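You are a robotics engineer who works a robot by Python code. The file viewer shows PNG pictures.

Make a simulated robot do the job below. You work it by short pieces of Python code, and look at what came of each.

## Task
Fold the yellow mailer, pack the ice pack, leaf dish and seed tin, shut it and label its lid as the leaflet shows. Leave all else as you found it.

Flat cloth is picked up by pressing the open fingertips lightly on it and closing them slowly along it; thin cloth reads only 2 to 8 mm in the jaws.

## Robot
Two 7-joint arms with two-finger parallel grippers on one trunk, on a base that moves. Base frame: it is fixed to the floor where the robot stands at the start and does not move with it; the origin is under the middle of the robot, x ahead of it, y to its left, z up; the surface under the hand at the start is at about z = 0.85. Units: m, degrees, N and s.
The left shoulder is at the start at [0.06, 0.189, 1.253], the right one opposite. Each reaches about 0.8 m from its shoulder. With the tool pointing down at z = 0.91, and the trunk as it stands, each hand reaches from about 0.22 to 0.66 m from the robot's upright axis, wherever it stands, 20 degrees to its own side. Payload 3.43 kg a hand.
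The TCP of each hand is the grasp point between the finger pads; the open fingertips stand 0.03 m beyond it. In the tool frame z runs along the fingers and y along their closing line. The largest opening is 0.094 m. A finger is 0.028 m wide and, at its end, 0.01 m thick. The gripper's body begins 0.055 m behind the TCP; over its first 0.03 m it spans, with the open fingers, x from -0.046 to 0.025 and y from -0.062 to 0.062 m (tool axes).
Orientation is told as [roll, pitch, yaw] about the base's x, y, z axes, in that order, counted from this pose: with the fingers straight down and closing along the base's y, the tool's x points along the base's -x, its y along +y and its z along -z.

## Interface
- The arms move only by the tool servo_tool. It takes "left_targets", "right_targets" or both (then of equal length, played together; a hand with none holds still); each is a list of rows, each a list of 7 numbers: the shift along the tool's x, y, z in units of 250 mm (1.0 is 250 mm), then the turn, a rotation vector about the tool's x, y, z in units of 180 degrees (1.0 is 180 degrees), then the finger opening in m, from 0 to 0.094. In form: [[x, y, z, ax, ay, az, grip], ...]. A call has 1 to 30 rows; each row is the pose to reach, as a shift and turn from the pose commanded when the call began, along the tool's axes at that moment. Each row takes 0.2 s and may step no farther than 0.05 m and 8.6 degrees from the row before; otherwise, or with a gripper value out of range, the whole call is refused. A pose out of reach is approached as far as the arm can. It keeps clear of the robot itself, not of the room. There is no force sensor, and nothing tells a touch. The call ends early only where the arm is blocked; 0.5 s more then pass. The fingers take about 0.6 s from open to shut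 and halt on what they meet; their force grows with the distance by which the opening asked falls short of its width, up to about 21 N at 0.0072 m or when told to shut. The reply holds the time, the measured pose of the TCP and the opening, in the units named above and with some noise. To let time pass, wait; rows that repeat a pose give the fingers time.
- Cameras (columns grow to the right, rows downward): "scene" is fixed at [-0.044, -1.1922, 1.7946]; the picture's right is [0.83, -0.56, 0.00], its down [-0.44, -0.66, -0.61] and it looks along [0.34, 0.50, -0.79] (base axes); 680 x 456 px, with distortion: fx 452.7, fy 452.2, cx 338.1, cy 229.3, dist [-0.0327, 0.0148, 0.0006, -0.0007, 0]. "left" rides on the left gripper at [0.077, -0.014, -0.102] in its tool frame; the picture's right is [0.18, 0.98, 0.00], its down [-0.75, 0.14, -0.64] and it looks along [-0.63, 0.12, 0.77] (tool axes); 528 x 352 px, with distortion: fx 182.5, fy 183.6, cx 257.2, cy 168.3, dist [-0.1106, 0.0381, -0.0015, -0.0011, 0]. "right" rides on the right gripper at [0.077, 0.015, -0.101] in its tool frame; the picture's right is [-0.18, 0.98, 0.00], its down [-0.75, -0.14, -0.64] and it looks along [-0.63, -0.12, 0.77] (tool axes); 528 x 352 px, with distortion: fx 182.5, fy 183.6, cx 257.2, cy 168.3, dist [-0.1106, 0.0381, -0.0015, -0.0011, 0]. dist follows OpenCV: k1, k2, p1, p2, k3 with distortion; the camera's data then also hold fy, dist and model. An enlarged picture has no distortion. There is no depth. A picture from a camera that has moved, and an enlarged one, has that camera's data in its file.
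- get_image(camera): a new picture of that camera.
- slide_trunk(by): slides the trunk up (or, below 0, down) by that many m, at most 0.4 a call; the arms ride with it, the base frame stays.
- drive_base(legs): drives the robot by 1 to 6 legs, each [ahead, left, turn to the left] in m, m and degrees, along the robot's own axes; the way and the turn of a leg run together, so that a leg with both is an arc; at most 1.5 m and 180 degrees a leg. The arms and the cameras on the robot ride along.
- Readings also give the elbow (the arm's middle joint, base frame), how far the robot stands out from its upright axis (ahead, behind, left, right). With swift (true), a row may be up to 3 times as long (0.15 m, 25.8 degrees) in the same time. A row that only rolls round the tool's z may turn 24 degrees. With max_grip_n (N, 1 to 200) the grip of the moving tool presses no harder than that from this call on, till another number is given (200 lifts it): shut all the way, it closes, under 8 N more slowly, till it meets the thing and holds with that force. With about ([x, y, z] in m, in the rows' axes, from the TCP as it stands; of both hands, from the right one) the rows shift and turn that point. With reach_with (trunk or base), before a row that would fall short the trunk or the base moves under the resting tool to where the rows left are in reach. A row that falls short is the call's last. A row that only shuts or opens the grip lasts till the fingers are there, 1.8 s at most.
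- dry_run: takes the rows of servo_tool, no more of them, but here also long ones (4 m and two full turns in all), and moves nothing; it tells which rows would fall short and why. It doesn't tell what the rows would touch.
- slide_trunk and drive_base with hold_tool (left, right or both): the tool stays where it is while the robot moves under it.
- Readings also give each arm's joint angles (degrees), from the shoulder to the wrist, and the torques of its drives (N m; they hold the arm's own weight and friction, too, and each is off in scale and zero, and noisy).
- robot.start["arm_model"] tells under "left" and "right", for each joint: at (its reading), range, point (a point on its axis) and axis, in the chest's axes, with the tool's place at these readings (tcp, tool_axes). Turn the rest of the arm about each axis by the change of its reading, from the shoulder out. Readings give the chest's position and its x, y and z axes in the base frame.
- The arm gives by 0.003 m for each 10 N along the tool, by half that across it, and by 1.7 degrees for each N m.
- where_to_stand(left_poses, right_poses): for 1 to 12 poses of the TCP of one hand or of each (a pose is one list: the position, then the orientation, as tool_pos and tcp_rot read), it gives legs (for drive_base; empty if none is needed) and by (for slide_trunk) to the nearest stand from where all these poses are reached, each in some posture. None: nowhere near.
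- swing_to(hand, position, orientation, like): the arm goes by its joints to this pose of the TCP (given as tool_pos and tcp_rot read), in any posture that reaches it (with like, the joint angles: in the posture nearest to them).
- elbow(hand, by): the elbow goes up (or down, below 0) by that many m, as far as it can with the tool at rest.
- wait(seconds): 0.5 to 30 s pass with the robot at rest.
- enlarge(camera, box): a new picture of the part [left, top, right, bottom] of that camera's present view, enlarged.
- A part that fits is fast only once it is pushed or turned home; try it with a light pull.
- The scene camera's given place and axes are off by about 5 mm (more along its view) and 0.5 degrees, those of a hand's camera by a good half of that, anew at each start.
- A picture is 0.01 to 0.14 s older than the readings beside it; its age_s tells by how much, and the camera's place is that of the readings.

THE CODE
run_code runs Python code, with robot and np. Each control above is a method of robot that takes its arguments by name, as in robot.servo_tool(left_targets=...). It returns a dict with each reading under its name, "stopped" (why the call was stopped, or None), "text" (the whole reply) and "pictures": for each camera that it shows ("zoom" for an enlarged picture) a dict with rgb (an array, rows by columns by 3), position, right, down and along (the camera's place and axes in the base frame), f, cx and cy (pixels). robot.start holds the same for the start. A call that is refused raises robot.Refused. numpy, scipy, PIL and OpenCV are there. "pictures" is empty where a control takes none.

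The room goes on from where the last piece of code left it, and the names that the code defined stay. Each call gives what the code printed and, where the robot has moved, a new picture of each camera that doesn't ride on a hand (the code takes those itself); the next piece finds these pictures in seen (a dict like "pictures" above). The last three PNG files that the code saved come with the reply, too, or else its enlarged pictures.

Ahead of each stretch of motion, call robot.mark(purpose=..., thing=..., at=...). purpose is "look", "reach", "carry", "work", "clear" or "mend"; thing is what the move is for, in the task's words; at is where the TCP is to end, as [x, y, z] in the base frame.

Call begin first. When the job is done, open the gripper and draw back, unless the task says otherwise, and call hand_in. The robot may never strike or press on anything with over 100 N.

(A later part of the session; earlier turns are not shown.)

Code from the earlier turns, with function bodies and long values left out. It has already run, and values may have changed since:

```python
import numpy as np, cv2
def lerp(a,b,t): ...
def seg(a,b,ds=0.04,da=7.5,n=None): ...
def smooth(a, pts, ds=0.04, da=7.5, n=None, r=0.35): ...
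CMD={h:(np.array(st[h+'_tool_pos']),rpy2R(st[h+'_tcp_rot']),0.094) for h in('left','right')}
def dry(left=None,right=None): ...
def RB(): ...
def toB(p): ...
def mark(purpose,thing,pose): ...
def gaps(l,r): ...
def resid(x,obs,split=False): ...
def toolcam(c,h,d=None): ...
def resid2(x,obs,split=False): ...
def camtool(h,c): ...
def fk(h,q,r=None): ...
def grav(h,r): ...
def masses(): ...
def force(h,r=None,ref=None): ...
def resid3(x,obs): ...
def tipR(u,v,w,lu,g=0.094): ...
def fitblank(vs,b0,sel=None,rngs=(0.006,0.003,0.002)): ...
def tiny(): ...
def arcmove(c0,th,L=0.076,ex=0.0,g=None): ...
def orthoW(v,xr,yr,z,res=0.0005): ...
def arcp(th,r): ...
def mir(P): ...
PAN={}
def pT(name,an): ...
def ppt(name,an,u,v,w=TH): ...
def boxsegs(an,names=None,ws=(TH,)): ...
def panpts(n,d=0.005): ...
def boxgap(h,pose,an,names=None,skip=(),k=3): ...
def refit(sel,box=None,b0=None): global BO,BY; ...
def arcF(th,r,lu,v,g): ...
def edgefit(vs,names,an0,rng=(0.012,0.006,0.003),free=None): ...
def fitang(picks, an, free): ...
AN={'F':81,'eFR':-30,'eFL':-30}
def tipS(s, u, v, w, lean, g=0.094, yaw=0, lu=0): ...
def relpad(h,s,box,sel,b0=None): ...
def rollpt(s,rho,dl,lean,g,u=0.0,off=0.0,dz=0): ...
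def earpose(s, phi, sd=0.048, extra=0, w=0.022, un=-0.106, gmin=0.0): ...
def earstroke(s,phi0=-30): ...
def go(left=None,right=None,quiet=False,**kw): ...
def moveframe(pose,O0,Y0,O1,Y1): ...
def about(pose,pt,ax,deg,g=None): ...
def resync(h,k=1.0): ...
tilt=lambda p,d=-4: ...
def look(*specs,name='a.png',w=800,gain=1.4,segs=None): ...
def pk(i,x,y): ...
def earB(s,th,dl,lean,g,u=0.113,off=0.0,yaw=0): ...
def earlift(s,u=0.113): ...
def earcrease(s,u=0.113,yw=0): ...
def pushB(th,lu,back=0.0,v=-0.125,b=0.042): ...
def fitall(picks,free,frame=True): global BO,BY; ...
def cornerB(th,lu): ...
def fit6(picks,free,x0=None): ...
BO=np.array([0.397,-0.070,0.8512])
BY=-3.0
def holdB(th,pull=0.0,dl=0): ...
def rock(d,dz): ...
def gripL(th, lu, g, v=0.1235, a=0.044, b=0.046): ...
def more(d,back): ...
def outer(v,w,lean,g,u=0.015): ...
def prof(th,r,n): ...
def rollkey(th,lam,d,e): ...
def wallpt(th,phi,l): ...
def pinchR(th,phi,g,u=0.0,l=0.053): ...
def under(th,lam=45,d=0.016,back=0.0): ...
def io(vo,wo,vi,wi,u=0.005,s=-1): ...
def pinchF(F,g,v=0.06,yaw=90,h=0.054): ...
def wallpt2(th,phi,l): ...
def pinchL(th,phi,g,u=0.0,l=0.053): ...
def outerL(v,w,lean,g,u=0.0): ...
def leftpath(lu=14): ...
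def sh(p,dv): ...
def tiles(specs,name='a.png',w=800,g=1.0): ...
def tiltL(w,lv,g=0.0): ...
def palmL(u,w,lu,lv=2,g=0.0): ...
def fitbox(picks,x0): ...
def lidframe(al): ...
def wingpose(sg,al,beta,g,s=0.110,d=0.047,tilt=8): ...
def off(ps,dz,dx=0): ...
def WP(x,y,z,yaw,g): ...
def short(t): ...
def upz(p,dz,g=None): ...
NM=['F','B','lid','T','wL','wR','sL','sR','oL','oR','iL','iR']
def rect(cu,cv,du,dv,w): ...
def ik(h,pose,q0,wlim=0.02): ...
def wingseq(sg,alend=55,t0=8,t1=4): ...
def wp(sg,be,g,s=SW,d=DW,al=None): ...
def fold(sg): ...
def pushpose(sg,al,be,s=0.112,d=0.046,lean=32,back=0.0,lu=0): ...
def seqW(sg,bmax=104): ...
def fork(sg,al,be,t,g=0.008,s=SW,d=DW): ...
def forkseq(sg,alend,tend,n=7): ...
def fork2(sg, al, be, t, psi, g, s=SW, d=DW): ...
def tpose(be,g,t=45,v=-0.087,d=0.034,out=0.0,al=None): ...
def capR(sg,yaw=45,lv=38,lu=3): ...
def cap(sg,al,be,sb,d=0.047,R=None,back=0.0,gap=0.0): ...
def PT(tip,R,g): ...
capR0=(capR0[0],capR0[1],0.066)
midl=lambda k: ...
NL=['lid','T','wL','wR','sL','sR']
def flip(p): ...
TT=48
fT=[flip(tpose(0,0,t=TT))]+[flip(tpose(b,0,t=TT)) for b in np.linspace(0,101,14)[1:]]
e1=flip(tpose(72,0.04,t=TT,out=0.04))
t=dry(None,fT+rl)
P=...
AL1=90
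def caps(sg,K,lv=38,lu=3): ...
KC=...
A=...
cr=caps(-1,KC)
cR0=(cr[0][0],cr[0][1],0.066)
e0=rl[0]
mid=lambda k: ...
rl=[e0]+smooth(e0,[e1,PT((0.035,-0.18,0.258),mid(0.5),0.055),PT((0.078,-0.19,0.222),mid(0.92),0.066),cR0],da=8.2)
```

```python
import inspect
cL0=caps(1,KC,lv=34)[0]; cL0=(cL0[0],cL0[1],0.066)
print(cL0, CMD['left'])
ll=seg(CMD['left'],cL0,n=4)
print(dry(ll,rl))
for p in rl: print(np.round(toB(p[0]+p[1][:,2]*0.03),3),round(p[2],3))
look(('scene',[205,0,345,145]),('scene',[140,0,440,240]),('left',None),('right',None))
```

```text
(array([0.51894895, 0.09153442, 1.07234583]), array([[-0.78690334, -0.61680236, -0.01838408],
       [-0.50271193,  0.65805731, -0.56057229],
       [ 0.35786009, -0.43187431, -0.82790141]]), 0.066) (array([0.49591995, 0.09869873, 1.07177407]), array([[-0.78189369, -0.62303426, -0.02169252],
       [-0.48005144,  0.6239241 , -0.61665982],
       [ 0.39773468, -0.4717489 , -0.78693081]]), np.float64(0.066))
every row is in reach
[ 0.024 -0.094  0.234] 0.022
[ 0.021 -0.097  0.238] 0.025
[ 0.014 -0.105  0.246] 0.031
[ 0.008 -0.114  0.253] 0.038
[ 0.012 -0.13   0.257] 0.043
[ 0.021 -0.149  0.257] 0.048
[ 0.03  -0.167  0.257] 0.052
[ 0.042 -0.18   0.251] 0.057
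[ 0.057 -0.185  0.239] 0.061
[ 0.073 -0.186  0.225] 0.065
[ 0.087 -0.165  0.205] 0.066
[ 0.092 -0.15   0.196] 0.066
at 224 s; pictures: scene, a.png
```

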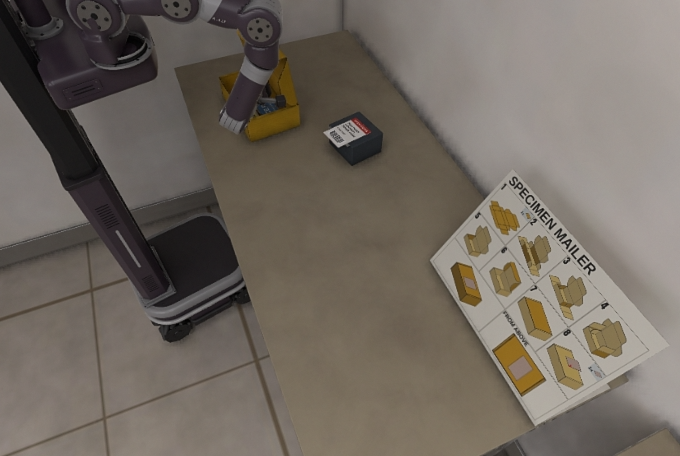

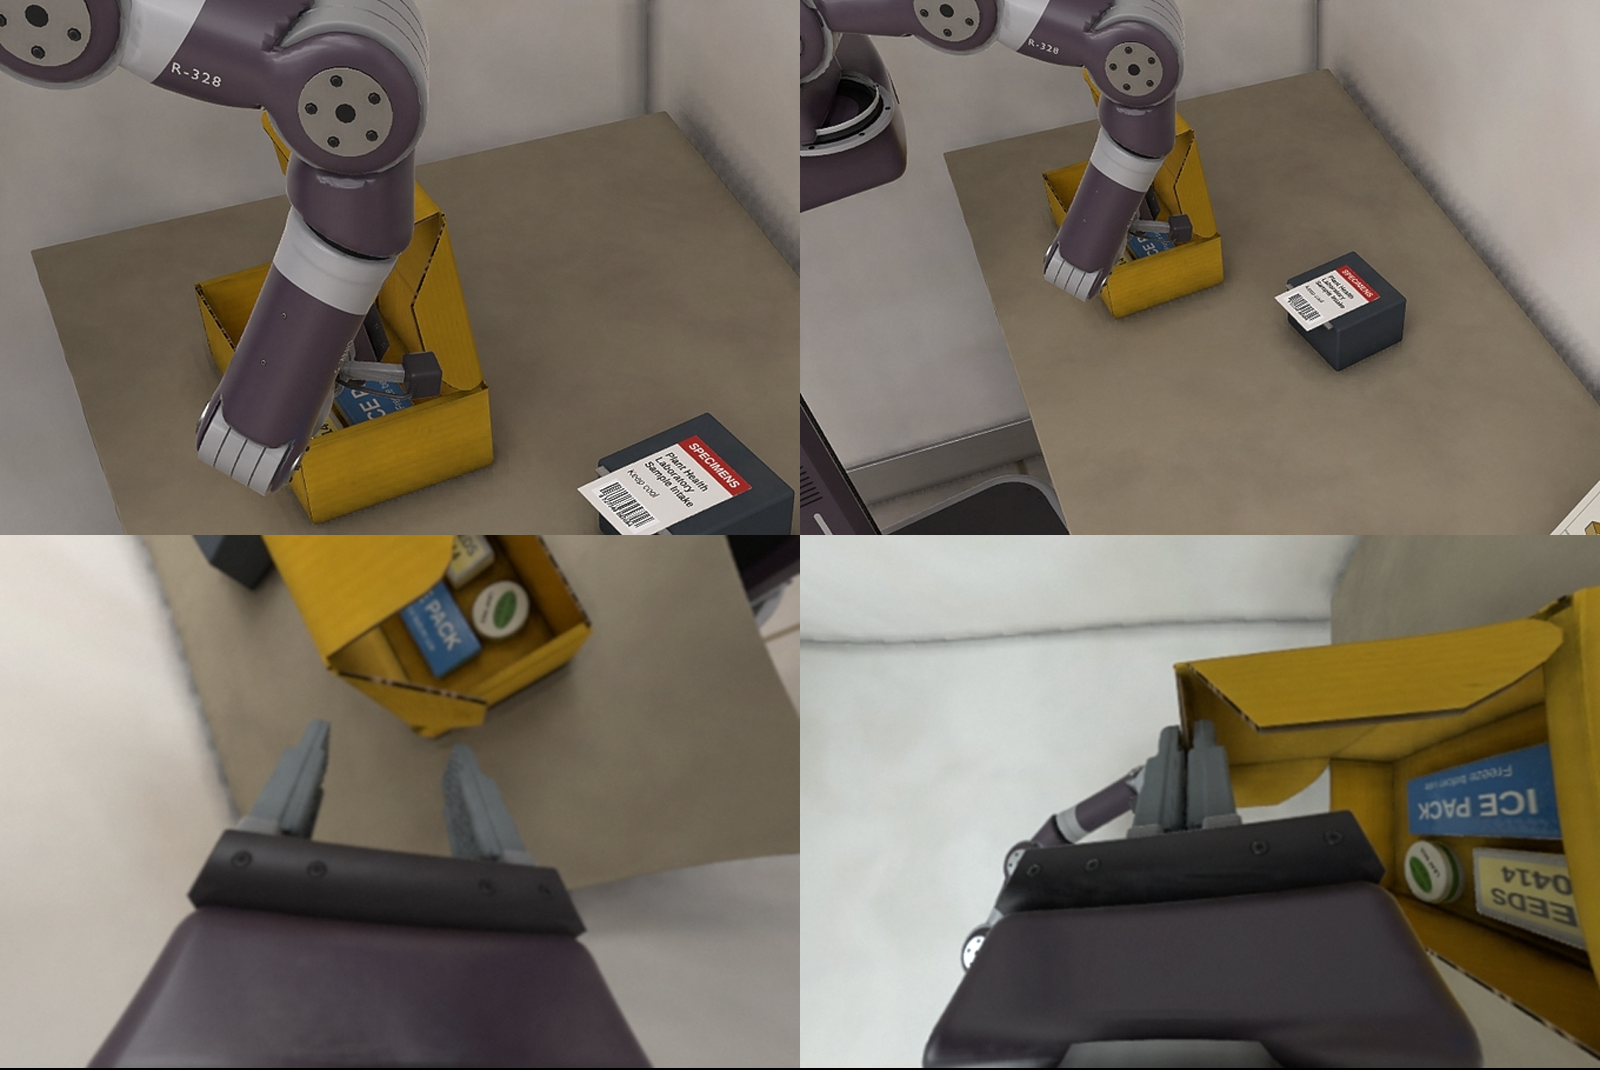

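```python
ll=seg(CMD['left'],cL0,n=2)
mark('reach','lid side flaps of the yellow mailer',rl[-1])
r=go(ll,rl)
look(('scene',[205,0,345,145]),('scene',[205,55,310,145]),('left',None),('right',None),segs=boxsegs(AN,['lid','T','wL','wR','F','sR']))
```

```text
t 226.9 stopped None
  left [0.5196 0.0897 1.0723] [-27.5, 21.1, 32.8] gap 0.066 | meas-cmd mm [ 0.7 -1.8 -0. ] deg 0.3 
     q [2.1, 43.0, 46.5, 52.7, 46.2, 50.8, 1.7] tau [0.6, -13.49, -11.07, -3.42, 0.41, 0.52, 0.13]
  right [ 0.4812 -0.2402  1.0706] [-31.2, -23.4, 136.7] gap 0.0658 | meas-cmd mm [-1.1  0.4  1.2] deg 0.4 
     q [23.8, 66.5, -8.3, 99.7, -125.5, -47.7, -20.8] tau [0.33, -15.5, -8.71, -2.93, 0.28, -0.93, 0.02]
at 227 s; pictures: scene, a.png
```

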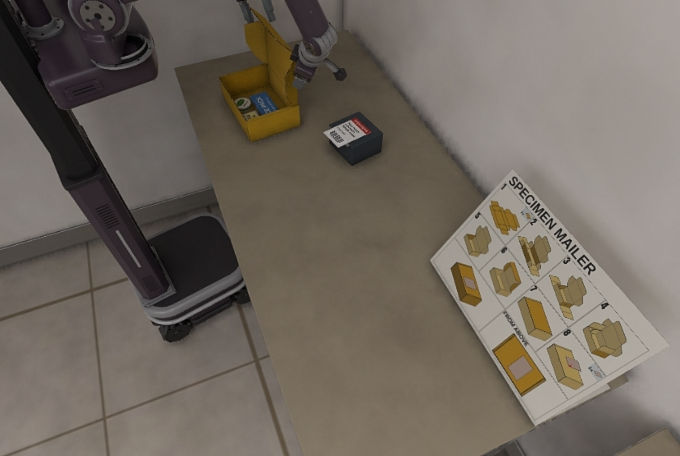

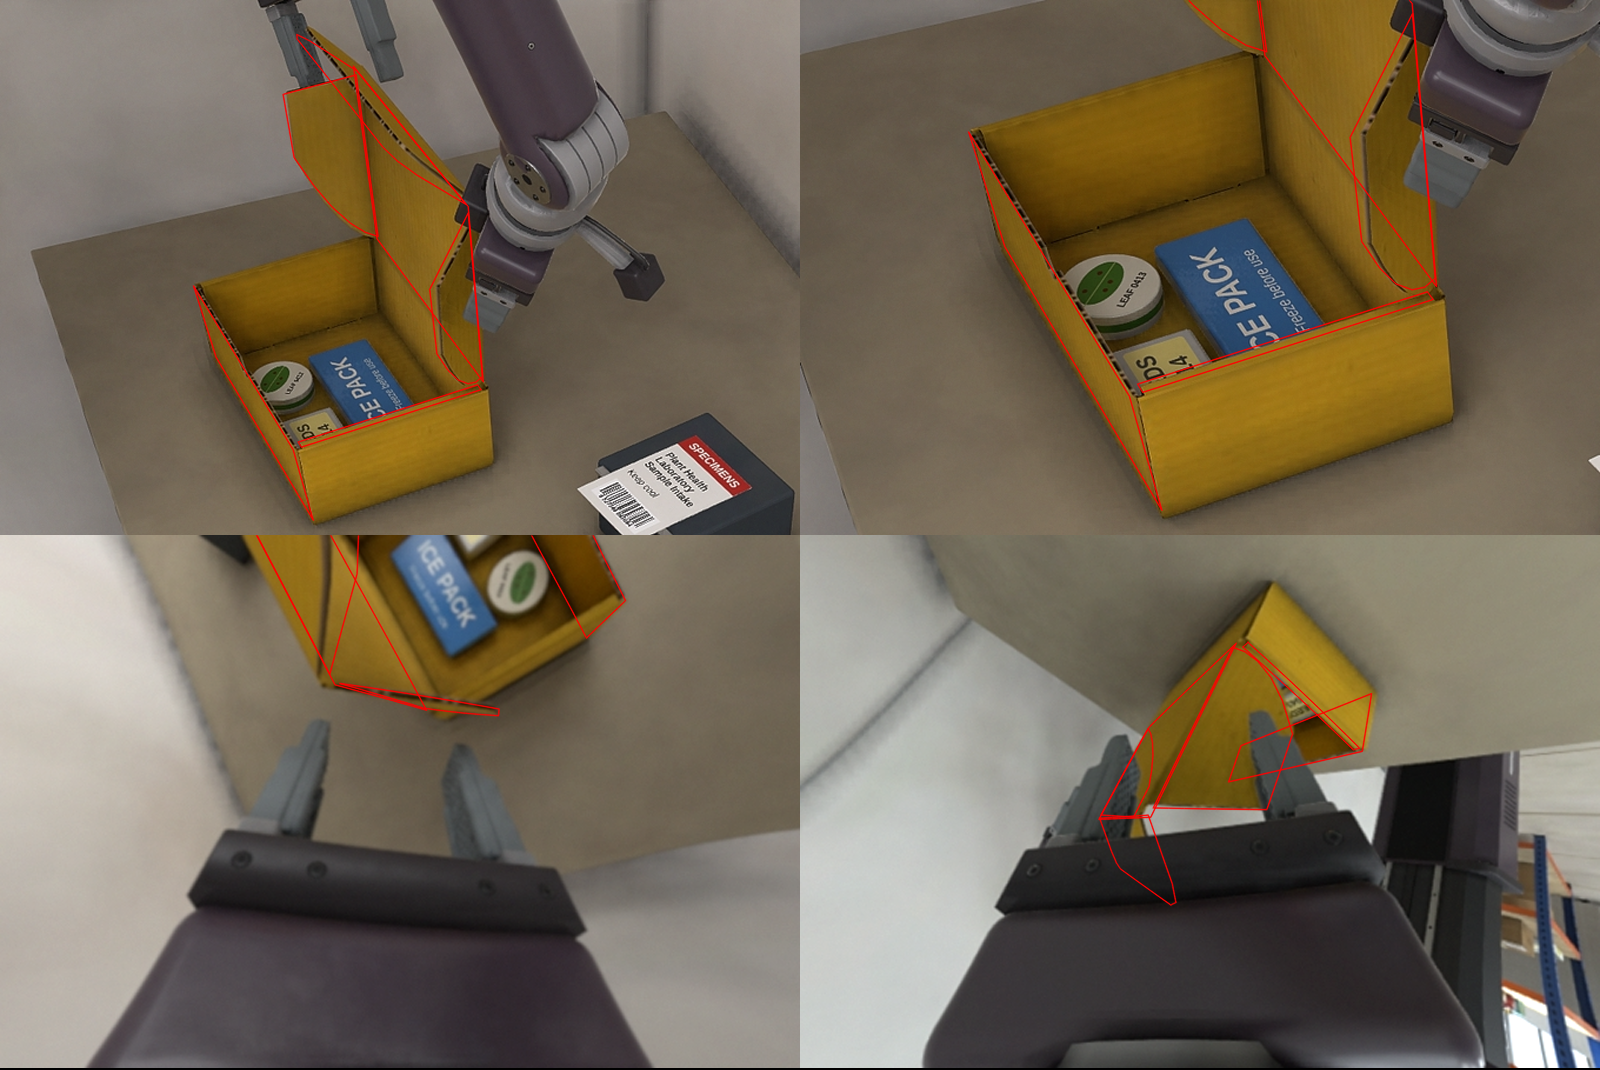

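```python
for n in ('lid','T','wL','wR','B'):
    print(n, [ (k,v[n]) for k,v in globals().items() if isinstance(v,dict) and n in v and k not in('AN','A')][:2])
look(('scene',[240,0,310,70]),('scene',[255,50,325,120]),('left',[160,0,400,160]),('right',[180,20,420,200]),segs=boxsegs(AN,['lid','T','wL','wR']))
```

```text
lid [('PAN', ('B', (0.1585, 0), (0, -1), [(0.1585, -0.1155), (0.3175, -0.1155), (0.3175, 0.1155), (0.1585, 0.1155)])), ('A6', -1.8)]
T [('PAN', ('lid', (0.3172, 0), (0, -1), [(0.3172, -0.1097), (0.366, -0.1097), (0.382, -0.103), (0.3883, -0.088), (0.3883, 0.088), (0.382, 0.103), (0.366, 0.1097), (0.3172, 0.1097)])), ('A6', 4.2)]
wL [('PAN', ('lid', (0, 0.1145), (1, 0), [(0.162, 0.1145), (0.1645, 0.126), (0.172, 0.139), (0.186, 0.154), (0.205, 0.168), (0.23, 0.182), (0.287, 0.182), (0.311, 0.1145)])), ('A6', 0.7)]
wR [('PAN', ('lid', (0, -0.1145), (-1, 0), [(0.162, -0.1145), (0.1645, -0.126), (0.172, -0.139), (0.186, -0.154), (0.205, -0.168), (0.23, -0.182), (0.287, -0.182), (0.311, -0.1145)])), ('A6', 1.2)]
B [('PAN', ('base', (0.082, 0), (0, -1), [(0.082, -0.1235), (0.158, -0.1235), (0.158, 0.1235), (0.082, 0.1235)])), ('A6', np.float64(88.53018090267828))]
at 227 s; pictures: a.png
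```

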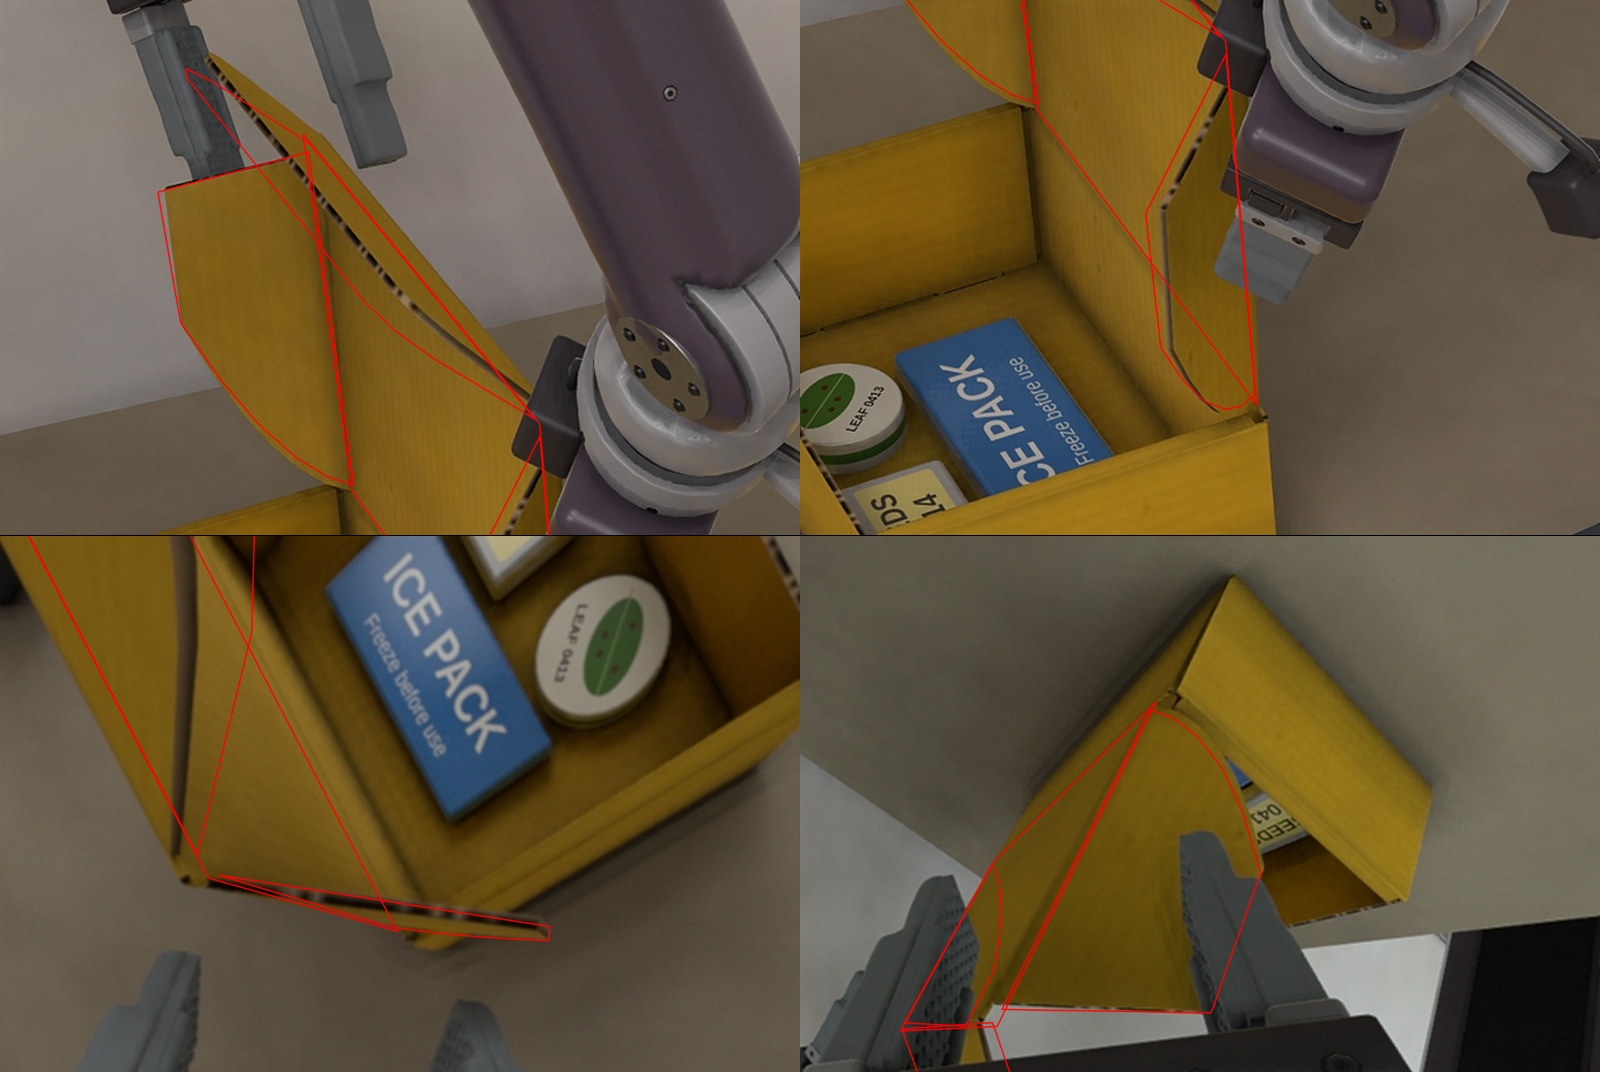

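```python
picks=[(*pk(0,166,188),'wL',(0.287,0.182)),(*pk(0,181,321),'wL',(0.23,0.182)),(*pk(0,313,152),'wL',(0.311,0.1145)),
(*pk(1,1165,208),'wR',(0.287,-0.182)),(*pk(1,1172,347),'wR',(0.23,-0.182)),
(*pk(2,545,925),'wL',(0.287,0.182)),(*pk(2,208,880),'wL',(0.311,0.1145)),
(*pk(3,1208,1012),'wR',(0.287,-0.182)),(*pk(3,992,1003),'wR',(0.311,-0.1145)),(*pk(3,1262,870),'wR',(0.23,-0.182)),
(*pk(0,212,62),'T',(0.3883,0.088)),(*pk(0,410,305),'T',(0.3883,-0.088))]
fitall(picks,['lid','wL','wR','T'],frame=False)
print(180-AN['B']-AN['lid'])
print(NL,NM)
KC[0]=(91,51,0.136,0.018,0.014)
for lv in (34,38):
  for sg,h in((1,'left'),(-1,'right')):
    cs=caps(sg,KC,lv=lv)
    for k,p in zip(KC,cs):
        A=dict(AN); A['lid']=180-A['B']-k[0]; A['wL']=A['wR']=k[1]
        print(lv,h,k[:2],round(p[2],3),boxgap(h,p,A,['lid','T','wL','wR','sR','sL','B']))
```

```text
frame [ 0.4107 -0.0635  0.8503] -6.32 {'lid': 1.9, 'wL': 52.2, 'wR': 48.4, 'T': 42.9} res mm [ -2.    0.8   0.3  -0.1   0.7  -0.9  -2.8   1.3  -0.7  -0.6  -3.3  -0.
   0.2   1.6  -2.2  -2.8   2.3   1.8  -2.9  -1.9  -4.1  -0.4 -13.1  -9.8]
91.1
['lid', 'T', 'wL', 'wR', 'sL', 'sR'] ['F', 'B', 'lid', 'T', 'wL', 'wR', 'sL', 'sR', 'oL', 'oR', 'iL', 'iR']
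34 left (91, 51) 0.056 [(16.0, 'lid', 'f-t'), (16.3, 'wL', 'f-t'), (26.7, 'T', 'f-t')]
34 left (90, 60) 0.073 [(0.3, 'wL', 'f+t'), (8.1, 'lid', 'f-b'), (8.5, 'T', 'f-b')]
34 left (90, 78) 0.075 [(0.2, 'wL', 'f+t'), (4.2, 'lid', 'f-b'), (4.4, 'T', 'f-b')]
34 left (89, 93) 0.069 [(-0.1, 'T', 'f-b'), (0.0, 'lid', 'f-t'), (1.0, 'wL', 'f+t')]
34 left (82, 96) 0.063 [(0.0, 'lid', 'f-t'), (0.5, 'wL', 'f+t'), (2.4, 'T', 'f-b')]
34 left (72, 96) 0.059 [(0.2, 'wL', 'f+t'), (0.9, 'lid', 'f-t'), (8.9, 'T', 'f-b')]
34 left (61, 95) 0.057 [(0.6, 'lid', 'f-t'), (0.7, 'wL', 'f+t'), (18.4, 'T', 'f-b')]
34 left (50, 94) 0.058 [(-0.1, 'wL', 'f+t'), (0.4, 'lid', 'f-t'), (28.9, 'T', 'f-b')]
34 left (41, 93) 0.06 [(0.4, 'lid', 'f-t'), (1.0, 'wL', 'f+t'), (29.5, 'sL', 'f+t')]
34 right (91, 51) 0.056 [(16.0, 'lid', 'f-t'), (16.3, 'wR', 'f-t'), (26.7, 'T', 'f-t')]
34 right (90, 60) 0.073 [(0.2, 'wR', 'f+t'), (8.1, 'lid', 'f-b'), (8.5, 'T', 'f-b')]
34 right (90, 78) 0.075 [(0.4, 'wR', 'f+t'), (4.2, 'lid', 'f-b'), (4.4, 'T', 'f-b')]
34 right (89, 93) 0.069 [(-0.1, 'T', 'f-b'), (0.1, 'lid', 'f-t'), (1.7, 'wR', 'f+t')]
34 right (82, 96) 0.063 [(0.2, 'lid', 'f-t'), (1.0, 'wR', 'f+t'), (2.4, 'T', 'f-b')]
34 right (72, 96) 0.059 [(0.2, 'lid', 'f-t'), (1.3, 'wR', 'f+t'), (8.9, 'T', 'f-b')]
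34 right (61, 95) 0.057 [(1.1, 'lid', 'f-t'), (1.7, 'wR', 'f+t'), (18.4, 'T', 'f-b')]
34 right (50, 94) 0.058 [(0.8, 'lid', 'f-t'), (1.0, 'wR', 'f+t'), (28.9, 'T', 'f-b')]
34 right (41, 93) 0.06 [(0.9, 'lid', 'f-t'), (1.5, 'wR', 'f+t'), (29.5, 'sR', 'f+t')]
38 left (91, 51) 0.057 [(16.9, 'lid', 'f-t'), (17.1, 'wL', 'f+t'), (28.1, 'T', 'f-t')]
38 left (90, 60) 0.073 [(0.8, 'wL', 'f+t'), (8.1, 'lid', 'f-b'), (9.7, 'T', 'f-b')]
38 left (90, 78) 0.075 [(1.4, 'wL', 'f+t'), (4.1, 'lid', 'f-b'), (4.5, 'T', 'f-b')]
38 left (89, 93) 0.069 [(-0.1, 'lid', 'f-b'), (0.0, 'wL', 'f+t'), (0.2, 'T', 'f-b')]
38 left (82, 96) 0.063 [(-0.2, 'lid', 'f-t'), (0.7, 'wL', 'f+t'), (2.4, 'T', 'f-b')]
38 left (72, 96) 0.058 [(0.2, 'lid', 'f-t'), (1.3, 'wL', 'f+t'), (8.9, 'T', 'f-b')]
38 left (61, 95) 0.056 [(0.1, 'wL', 'f+t'), (1.8, 'lid', 'f-t'), (18.4, 'T', 'f-b')]
38 left (50, 94) 0.056 [(1.2, 'wL', 'f+t'), (1.6, 'lid', 'f-t'), (28.9, 'T', 'f-b')]
38 left (41, 93) 0.058 [(-0.1, 'wL', 'f+t'), (1.5, 'lid', 'f-t'), (26.5, 'sL', 'f+t')]
38 right (91, 51) 0.057 [(16.9, 'lid', 'f-t'), (17.1, 'wR', 'f+t'), (28.1, 'T', 'f-t')]
38 right (90, 60) 0.073 [(0.4, 'wR', 'f+t'), (8.1, 'lid', 'f-b'), (9.7, 'T', 'f-b')]
38 right (90, 78) 0.075 [(1.3, 'wR', 'f+t'), (4.1, 'lid', 'f-b'), (4.5, 'T', 'f-b')]
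38 right (89, 93) 0.069 [(-0.1, 'lid', 'f-b'), (0.2, 'T', 'f-b'), (0.9, 'wR', 'f+t')]
38 right (82, 96) 0.063 [(0.4, 'lid', 'f-t'), (1.7, 'wR', 'f+t'), (2.4, 'T', 'f-b')]
38 right (72, 96) 0.058 [(0.7, 'lid', 'f-t'), (1.6, 'wR', 'f+t'), (8.9, 'T', 'f-b')]
38 right (61, 95) 0.056 [(1.0, 'wR', 'f+t'), (1.2, 'lid', 'f-t'), (18.4, 'T', 'f-b')]
38 right (50, 94) 0.056 [(1.3, 'lid', 'f-t'), (1.8, 'wR', 'f+t'), (28.9, 'T', 'f-b')]
38 right (41, 93) 0.058 [(1.1, 'lid', 'f-t'), (1.2, 'wR', 'f+t'), (26.5, 'sR', 'f+t')]
at 227 s; pictures: none, as the robot has not moved
```

```python
def setg(p,g,sg_inner):
    # keep the inner finger where it is, change the opening
    y=p[1][:,1]; 
    out=np.sign(y@(RB()@np.array([0,sg_inner,0.])))
    return (p[0]+y*out*(g-p[2])/2,p[1],g)
def qg(ps,g0):
    out=[];g=g0
    for p in ps:
        if abs(p[2]-g)>=0.003: g=float(p[2])
        out.append((p[0],p[1],g))
    return out
KC=[(91,51,0.136,0.018,0.014),(91,60,0.136,0,0.010),(91,78,0.136,0,0.006),(90,93,0.135,0,0.001),(82,96,0.130,0,0),(72,96,0.124,0,0),(61,95,0.117,0,0),(50,94,0.111,0,0),(41,93,0.106,0,0)]
GG=[0.066,0.074,0.074,0.069,0.063,0.058,0.058,0.058,0.058]
cl=[setg(p,g,1) for p,g in zip(caps(1,KC,lv=34),GG)]; cr=[setg(p,g,-1) for p,g in zip(caps(-1,KC,lv=38),GG)]
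def chain(a,ps,n):
    out=[]
    for p,k in zip(ps,n if hasattr(n,'__len__') else [n]*len(ps)):
        out+=seg(a,p,n=k); a=p
    return out
l=qg(chain(CMD['left'],cl[1:5],[2,2,2,2]),0.066); r_=qg(chain(CMD['right'],cr[1:5],[2,2,2,2]),0.066)
print([round(p[2],4) for p in l]); print(dry(l,r_))
print(dry(l+cl[5:],r_+cr[5:]))
mark('work','lid and its side flaps',cl[4])
r=go(l,r_)
AN['lid']=180-AN['B']-82; AN['wL']=AN['wR']=96
look(('scene',[205,0,345,145]),('scene',[205,55,310,145]),('left',[130,0,430,200]),('right',[130,0,430,200]),segs=boxsegs(AN,['lid','T','wL','wR','F','sR']))
```

```text
[0.07, 0.074, 0.074, 0.074, 0.074, 0.069, 0.066, 0.063]
every row is in reach
every row is in reach
t 229.1 stopped None
  left [0.48   0.0477 1.0635] [-27.5, 20.9, 32.5] gap 0.063 | meas-cmd mm [ 0.8  0.8 -0.2] deg 0.1 
     q [-3.6, 35.8, 54.0, 59.0, 53.6, 44.1, -2.6] tau [0.15, -12.62, -10.77, -3.13, 0.54, 0.71, 0.15]
  right [ 0.4529 -0.1901  1.0608] [-30.9, -23.3, 136.3] gap 0.0634 | meas-cmd mm [-0.4 -1.4  0.1] deg 0.1 
     q [18.6, 62.0, -3.6, 108.9, -113.0, -41.4, -31.0] tau [-0.61, -13.2, -7.39, -1.71, -0.03, -1.27, 0.13]
at 229 s; pictures: scene, a.png
```

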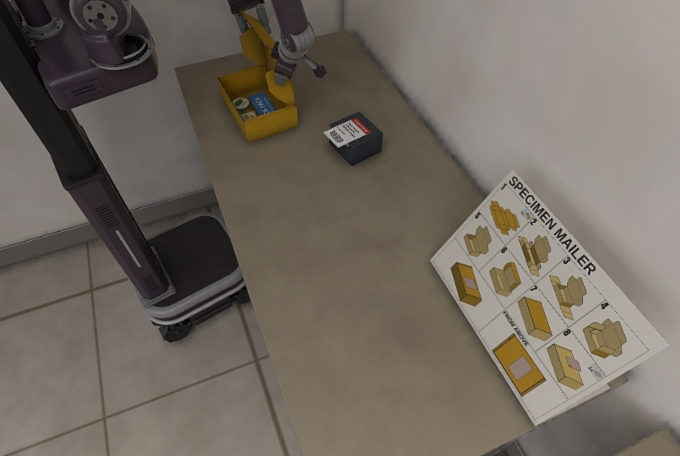

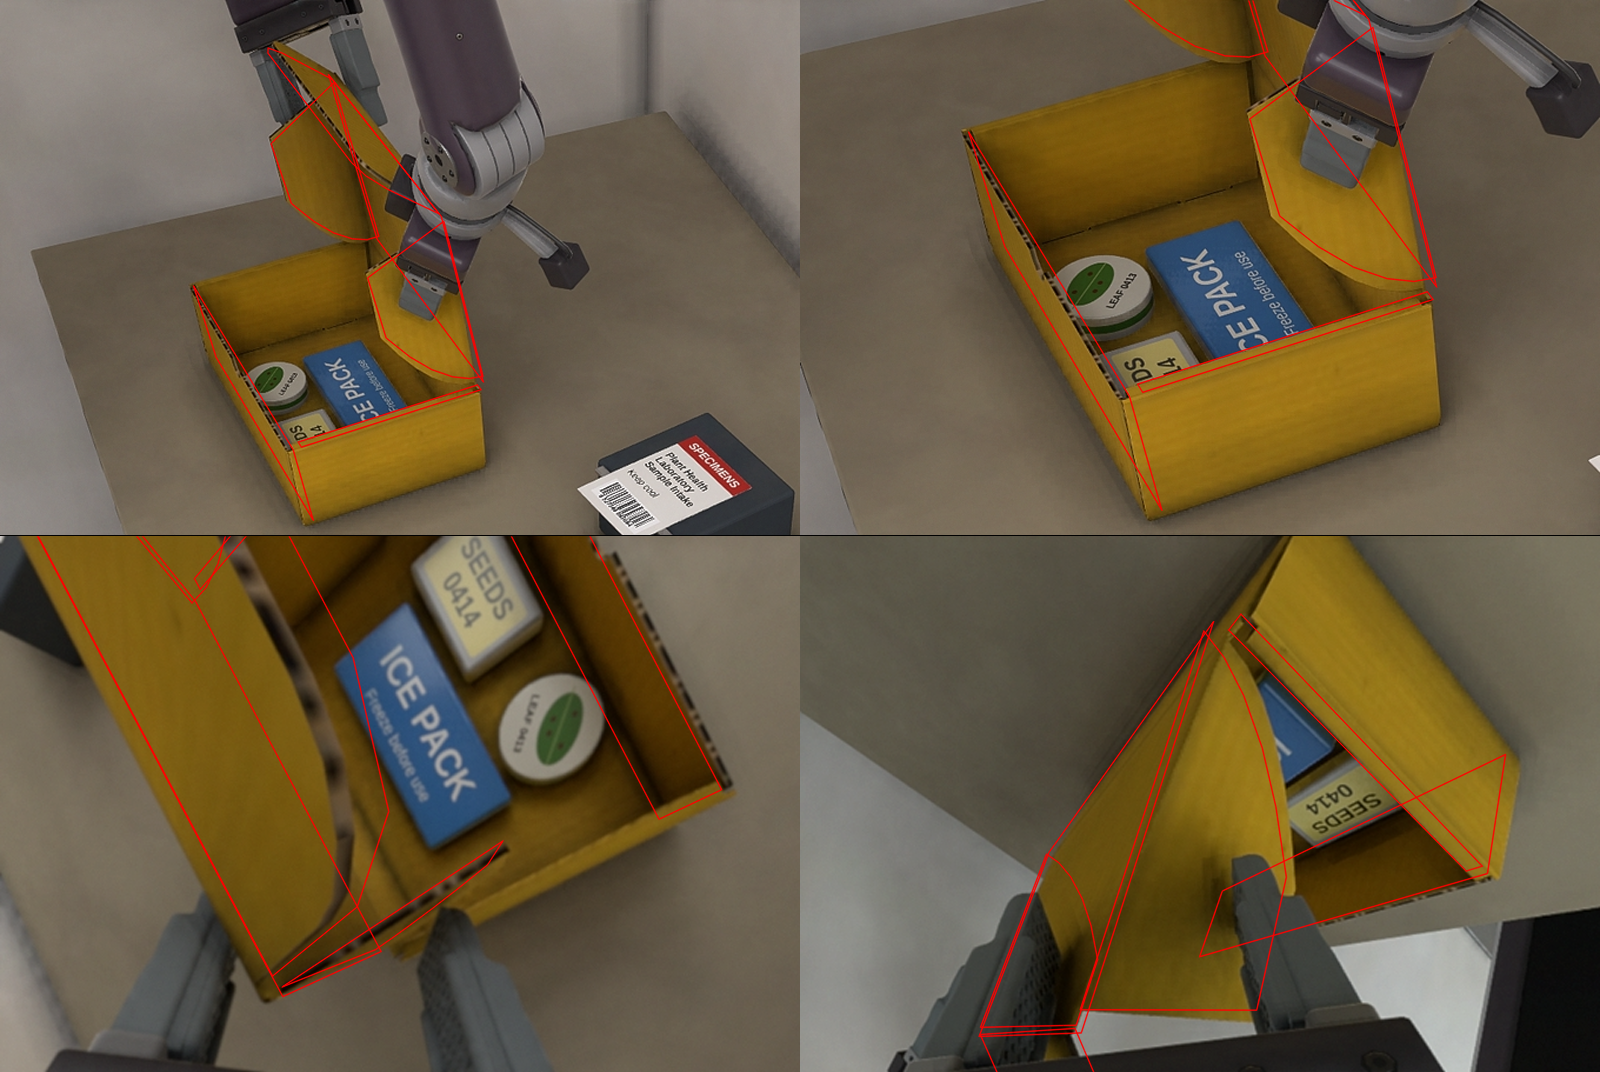

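```python
print(PAN['sR'],PAN['oR'],PAN['F'])
tiles([('scene',[215,60,285,110]),('scene',[240,95,310,145]),('scene',[230,10,300,60]),('scene',[245,60,315,110])])
```

```text
('oR', (0, -0.2028), (-1, 0), [(-0.0785, -0.2028), (-0.0785, -0.2098), (0.0785, -0.2098), (0.0785, -0.2028)]) ('base', (0, -0.1246), (-1, 0), [(-0.0825, -0.1246), (-0.0825, -0.2028), (0.0825, -0.2028), (0.0825, -0.1246)]) ('base', (-0.082, 0), (0, 1), [(-0.082, -0.1235), (-0.158, -0.1235), (-0.158, 0.1235), (-0.082, 0.1235)])
at 229 s; pictures: a.png
```

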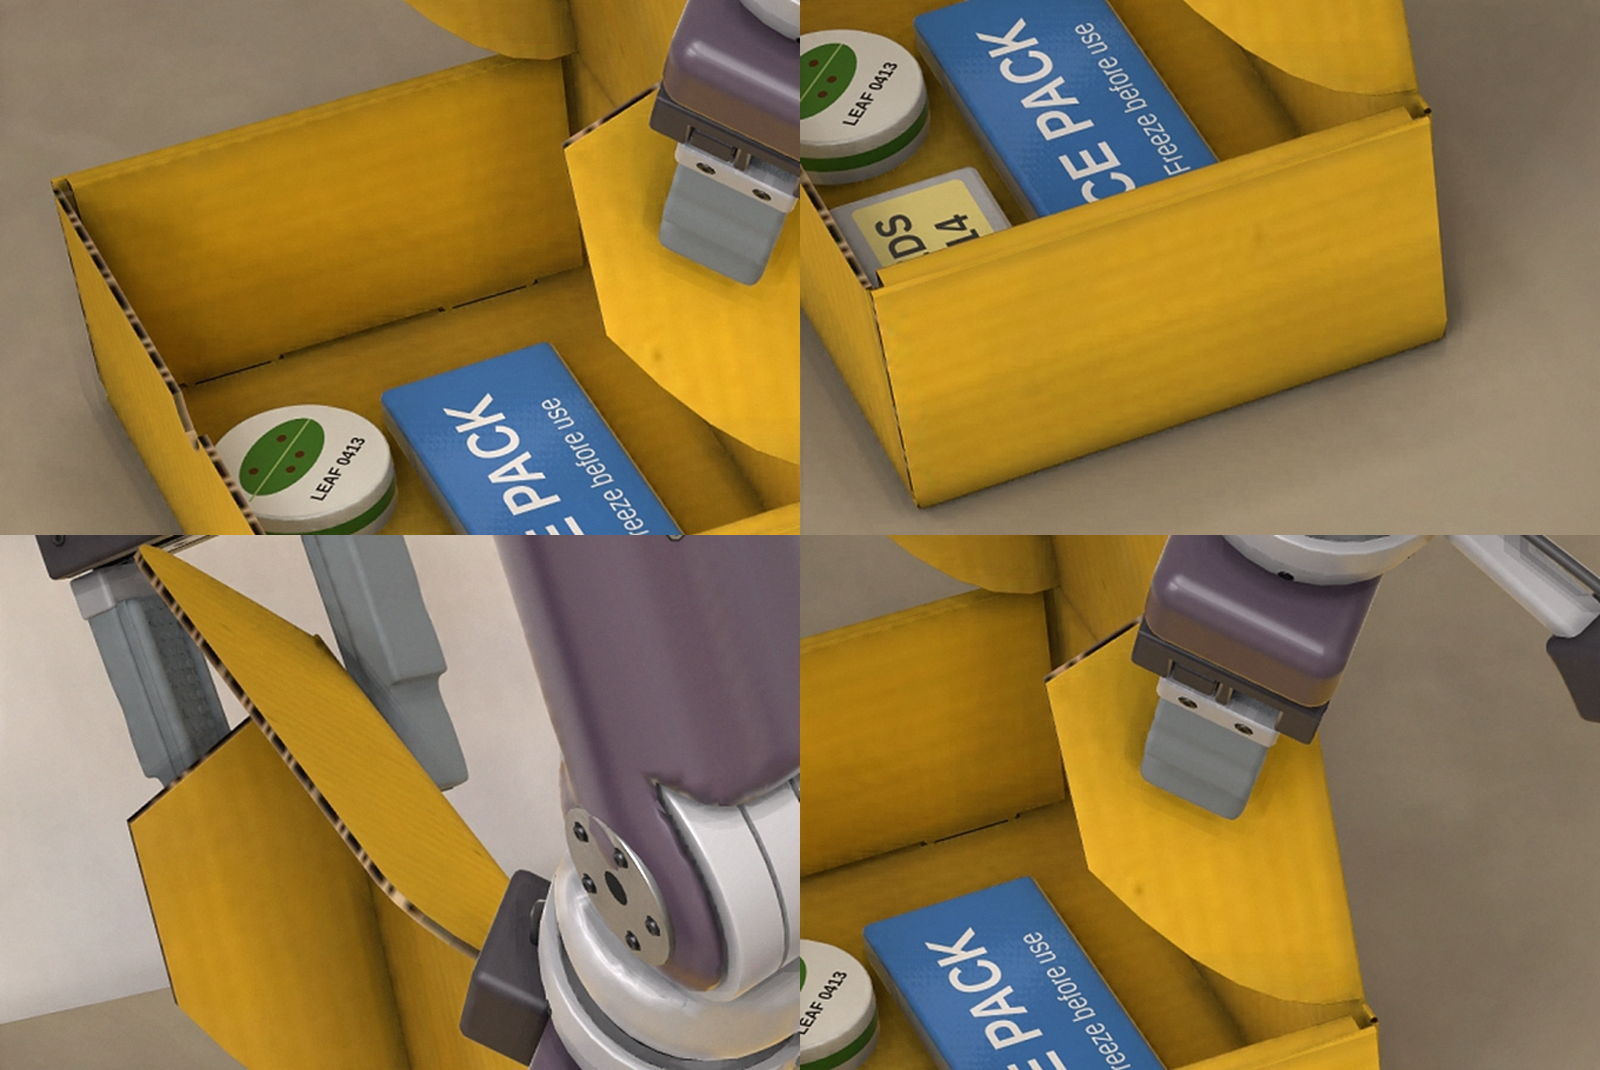

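```python
picks=[(*pk(1,919,507),'oR',(-0.0825,-0.1246)),(*pk(1,1446,335),'oR',(0.0825,-0.1246)),(*pk(1,875,291),'oR',(-0.0825,-0.2028)),(*pk(1,1430,120),'oR',(0.0825,-0.2028)),
(*pk(0,53,180),'oL',(-0.0825,0.2028)),
(*pk(2,131,823),'wL',(0.287,0.182)),(*pk(2,177,1003),'wL',(0.23,0.182)),(*pk(3,1046,680),'wR',(0.287,-0.182)),(*pk(3,1087,866),'wR',(0.23,-0.182)),(*pk(2,318,637),'lid',(0.3172,0.1155))]
BO0,BY0=BO.copy(),BY
fitall(picks,['lid','wL','wR'],frame=True)
print('alpha',180-AN['B']-AN['lid'], RB().T@(BO-BO0))
look(('scene',[205,0,345,145]),('scene',[205,55,310,145]),('left',[130,0,430,200]),('right',[130,0,430,200]),segs=boxsegs(AN,['lid','T','wL','wR','F','sR','oR']))
```

```text
frame [ 0.404  -0.0682  0.8503] -6.87 {'lid': 8.1, 'wL': 91.0, 'wR': 99.6} res mm [-0.8  0.3  0.2 -0.1 -1.2 -0.2 -0.9 -1.1  1.8  2.1 -0.2  0.3  0.9 -0.8
  0.6  0.5  1.6 -1.6 -1.   2.4]
alpha 84.9 [-0.00613271 -0.00539151  0.        ]
at 229 s; pictures: a.png
```

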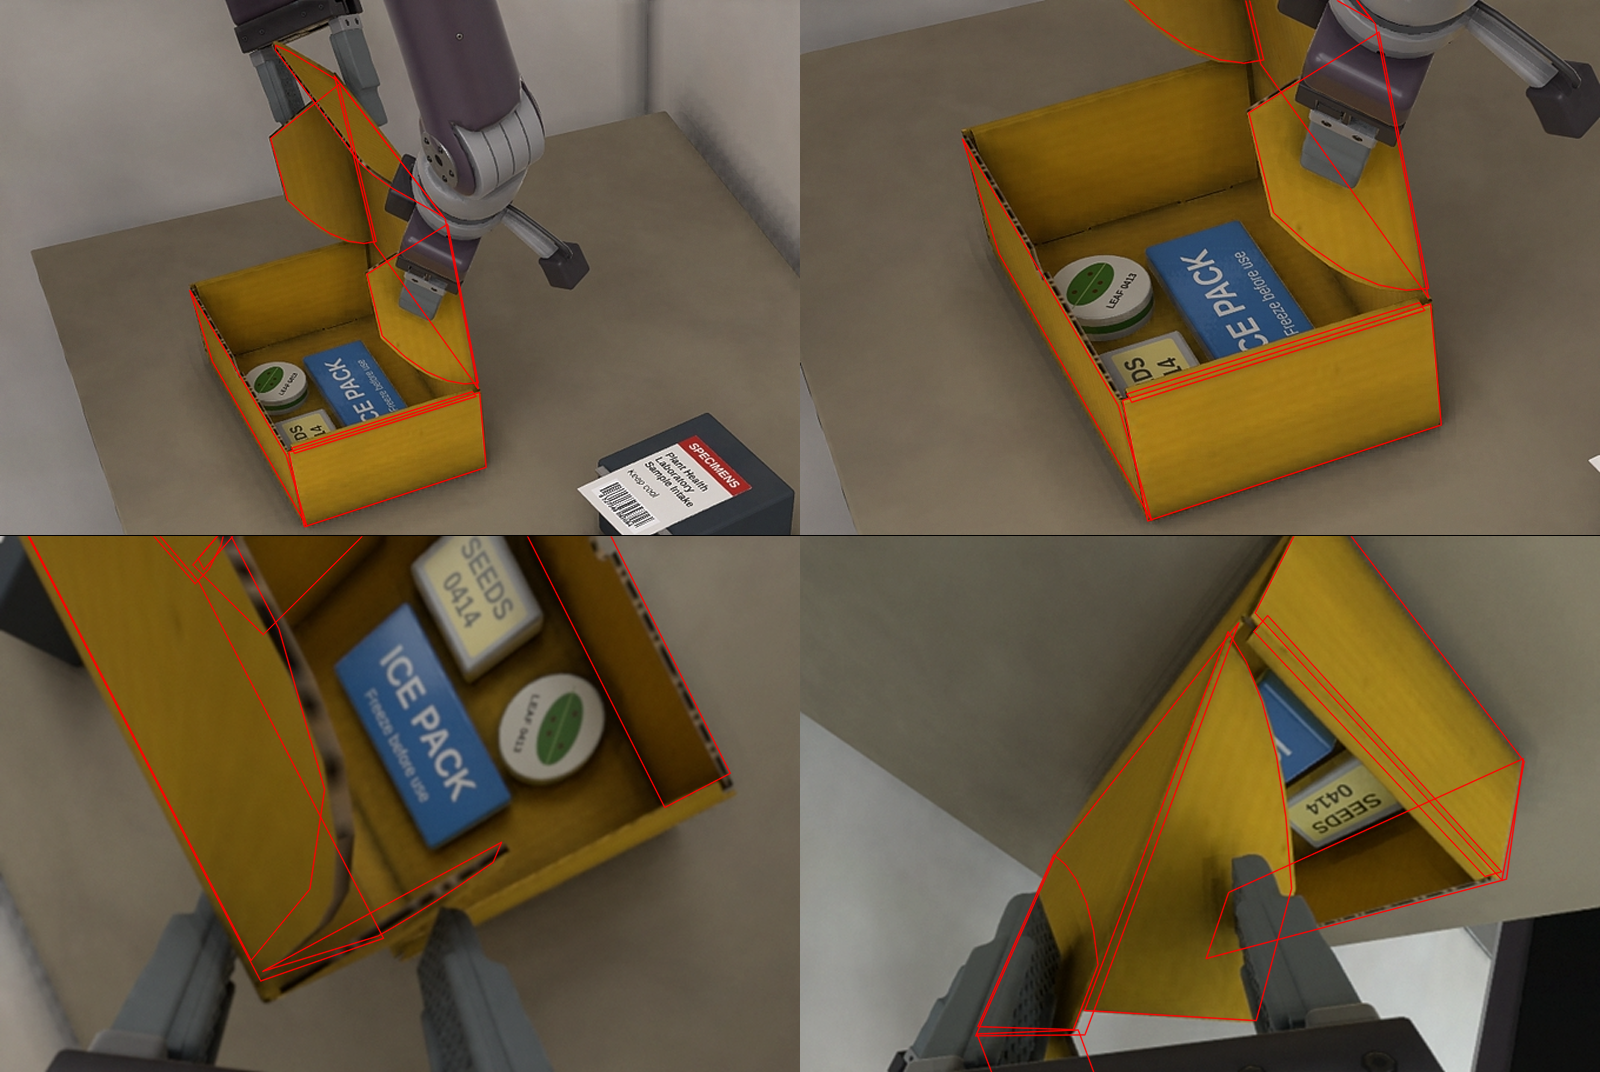

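```python
pk2=[(*pk(2,735,793),'oL',(-0.0825,0.2028)),(*pk(2,266,1001),'lid',(0.3172,0.1155)),(*pk(2,506,850),'wL',(0.287,0.182)),
(*pk(3,1497,878),'oR',(-0.0825,-0.2028)),(*pk(3,1521,765),'oR',(-0.0825,-0.1246)),(*pk(3,1256,613),'oR',(0.0825,-0.2028)),(*pk(3,1256,1020),'wR',(0.287,-0.182)),(*pk(3,1083,1012),'wR',(0.311,-0.1145))]
fitall(picks+pk2+pk2,['lid','wL','wR'],frame=True)
print('alpha',180-AN['B']-AN['lid'], RB().T@(BO-BO0))
for h in('left','right'): print(boxgap(h,CMD[h],AN,['lid','T','wL','wR','sR','sL','B']))
```

```text
frame [ 0.4041 -0.0662  0.8503] -6.92 {'lid': 8.2, 'wL': 90.5, 'wR': 98.4} res mm [ -1.8  -1.   -0.8  -1.2  -2.2  -1.5  -1.9  -2.3   1.2   0.9  -1.4  -0.8
  -0.1  -1.9  -0.4   0.6   0.7  -1.6  -2.1   1.5  -6.8 -11.1  -0.9 -11.3
   0.   -0.2  -0.2   2.5  -1.4  -1.4  -3.7   3.4   0.    0.4   0.1  -0.8
  -6.8 -11.1  -0.9 -11.3   0.   -0.2  -0.2   2.5  -1.4  -1.4  -3.7   3.4
   0.    0.4   0.1  -0.8]
alpha 84.8 [-0.00620371 -0.00347226  0.        ]
[(-0.7, 'lid', 'f-t'), (0.5, 'T', 'f-b'), (0.8, 'wL', 'f+t')]
[(-0.6, 'wR', 'f+t'), (0.3, 'lid', 'f-t'), (1.8, 'T', 'f-b')]
at 229 s; pictures: none, as the robot has not moved
```

```python
BY=-6.8; BO=BO0+RB()@np.array([-0.0055,-0.0012,0])
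KC2=[(74,96,0.123,0,0),(62,96,0.116,0,0),(51,95,0.110,0,0),(41,94,0.105,0,0)]
cl=[setg(p,0.058,1) for p in caps(1,KC2,lv=34)]; cr=[setg(p,0.058,-1) for p in caps(-1,KC2,lv=38)]
print([round(p[2],4) for p in caps(1,KC2,lv=34)],[round(p[2],4) for p in caps(-1,KC2,lv=38)])
cl=[setg(p,0.057,1) for p in caps(1,KC2,lv=34)]; cr=[setg(p,0.057,-1) for p in caps(-1,KC2,lv=38)]
l=qg(chain(CMD['left'],cl,2),0.063); r_=qg(chain(CMD['right'],cr,2),0.063)
l=[(p[0],p[1],0.06 if i==0 else 0.057) for i,p in enumerate(l)]; r_=[(p[0],p[1],0.06 if i==0 else 0.057) for i,p in enumerate(r_)]
print(dry(l,r_))
mark('work','lid of the yellow mailer',cl[-1])
r=go(l,r_)
AN['lid']=180-AN['B']-41; AN['wL']=AN['wR']=94
look(('scene',[205,30,325,140]),('scene',[205,55,310,145]),('left',[130,0,430,200]),('right',[130,0,430,200]),segs=boxsegs(AN,['lid','T','wL','wR','F','sR']))
```

```text
[0.0597, 0.0574, 0.0578, 0.0599] [0.059, 0.0563, 0.0561, 0.0578]
every row is in reach
t 231.1 stopped None
  left [0.4161 0.0552 1.0059] [-27.6, 21.2, 31.9] gap 0.0577 | meas-cmd mm [ 0.6  0.9 -0.2] deg 0.3 
     q [-2.8, 34.0, 66.8, 60.3, 65.0, 38.6, -19.0] tau [-0.07, -9.98, -7.44, -1.25, 0.2, 0.82, 0.05]
  right [ 0.385  -0.1847  1.0032] [-31.1, -23.4, 135.8] gap 0.0571 | meas-cmd mm [-2.1  0.3 -0. ] deg 0.2 
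     q [21.8, 65.3, 5.5, 112.7, -96.3, -37.6, -55.9] tau [-0.65, -12.7, -5.76, 0.27, -0.2, -0.95, 0.03]
at 231 s; pictures: scene, a.png
```

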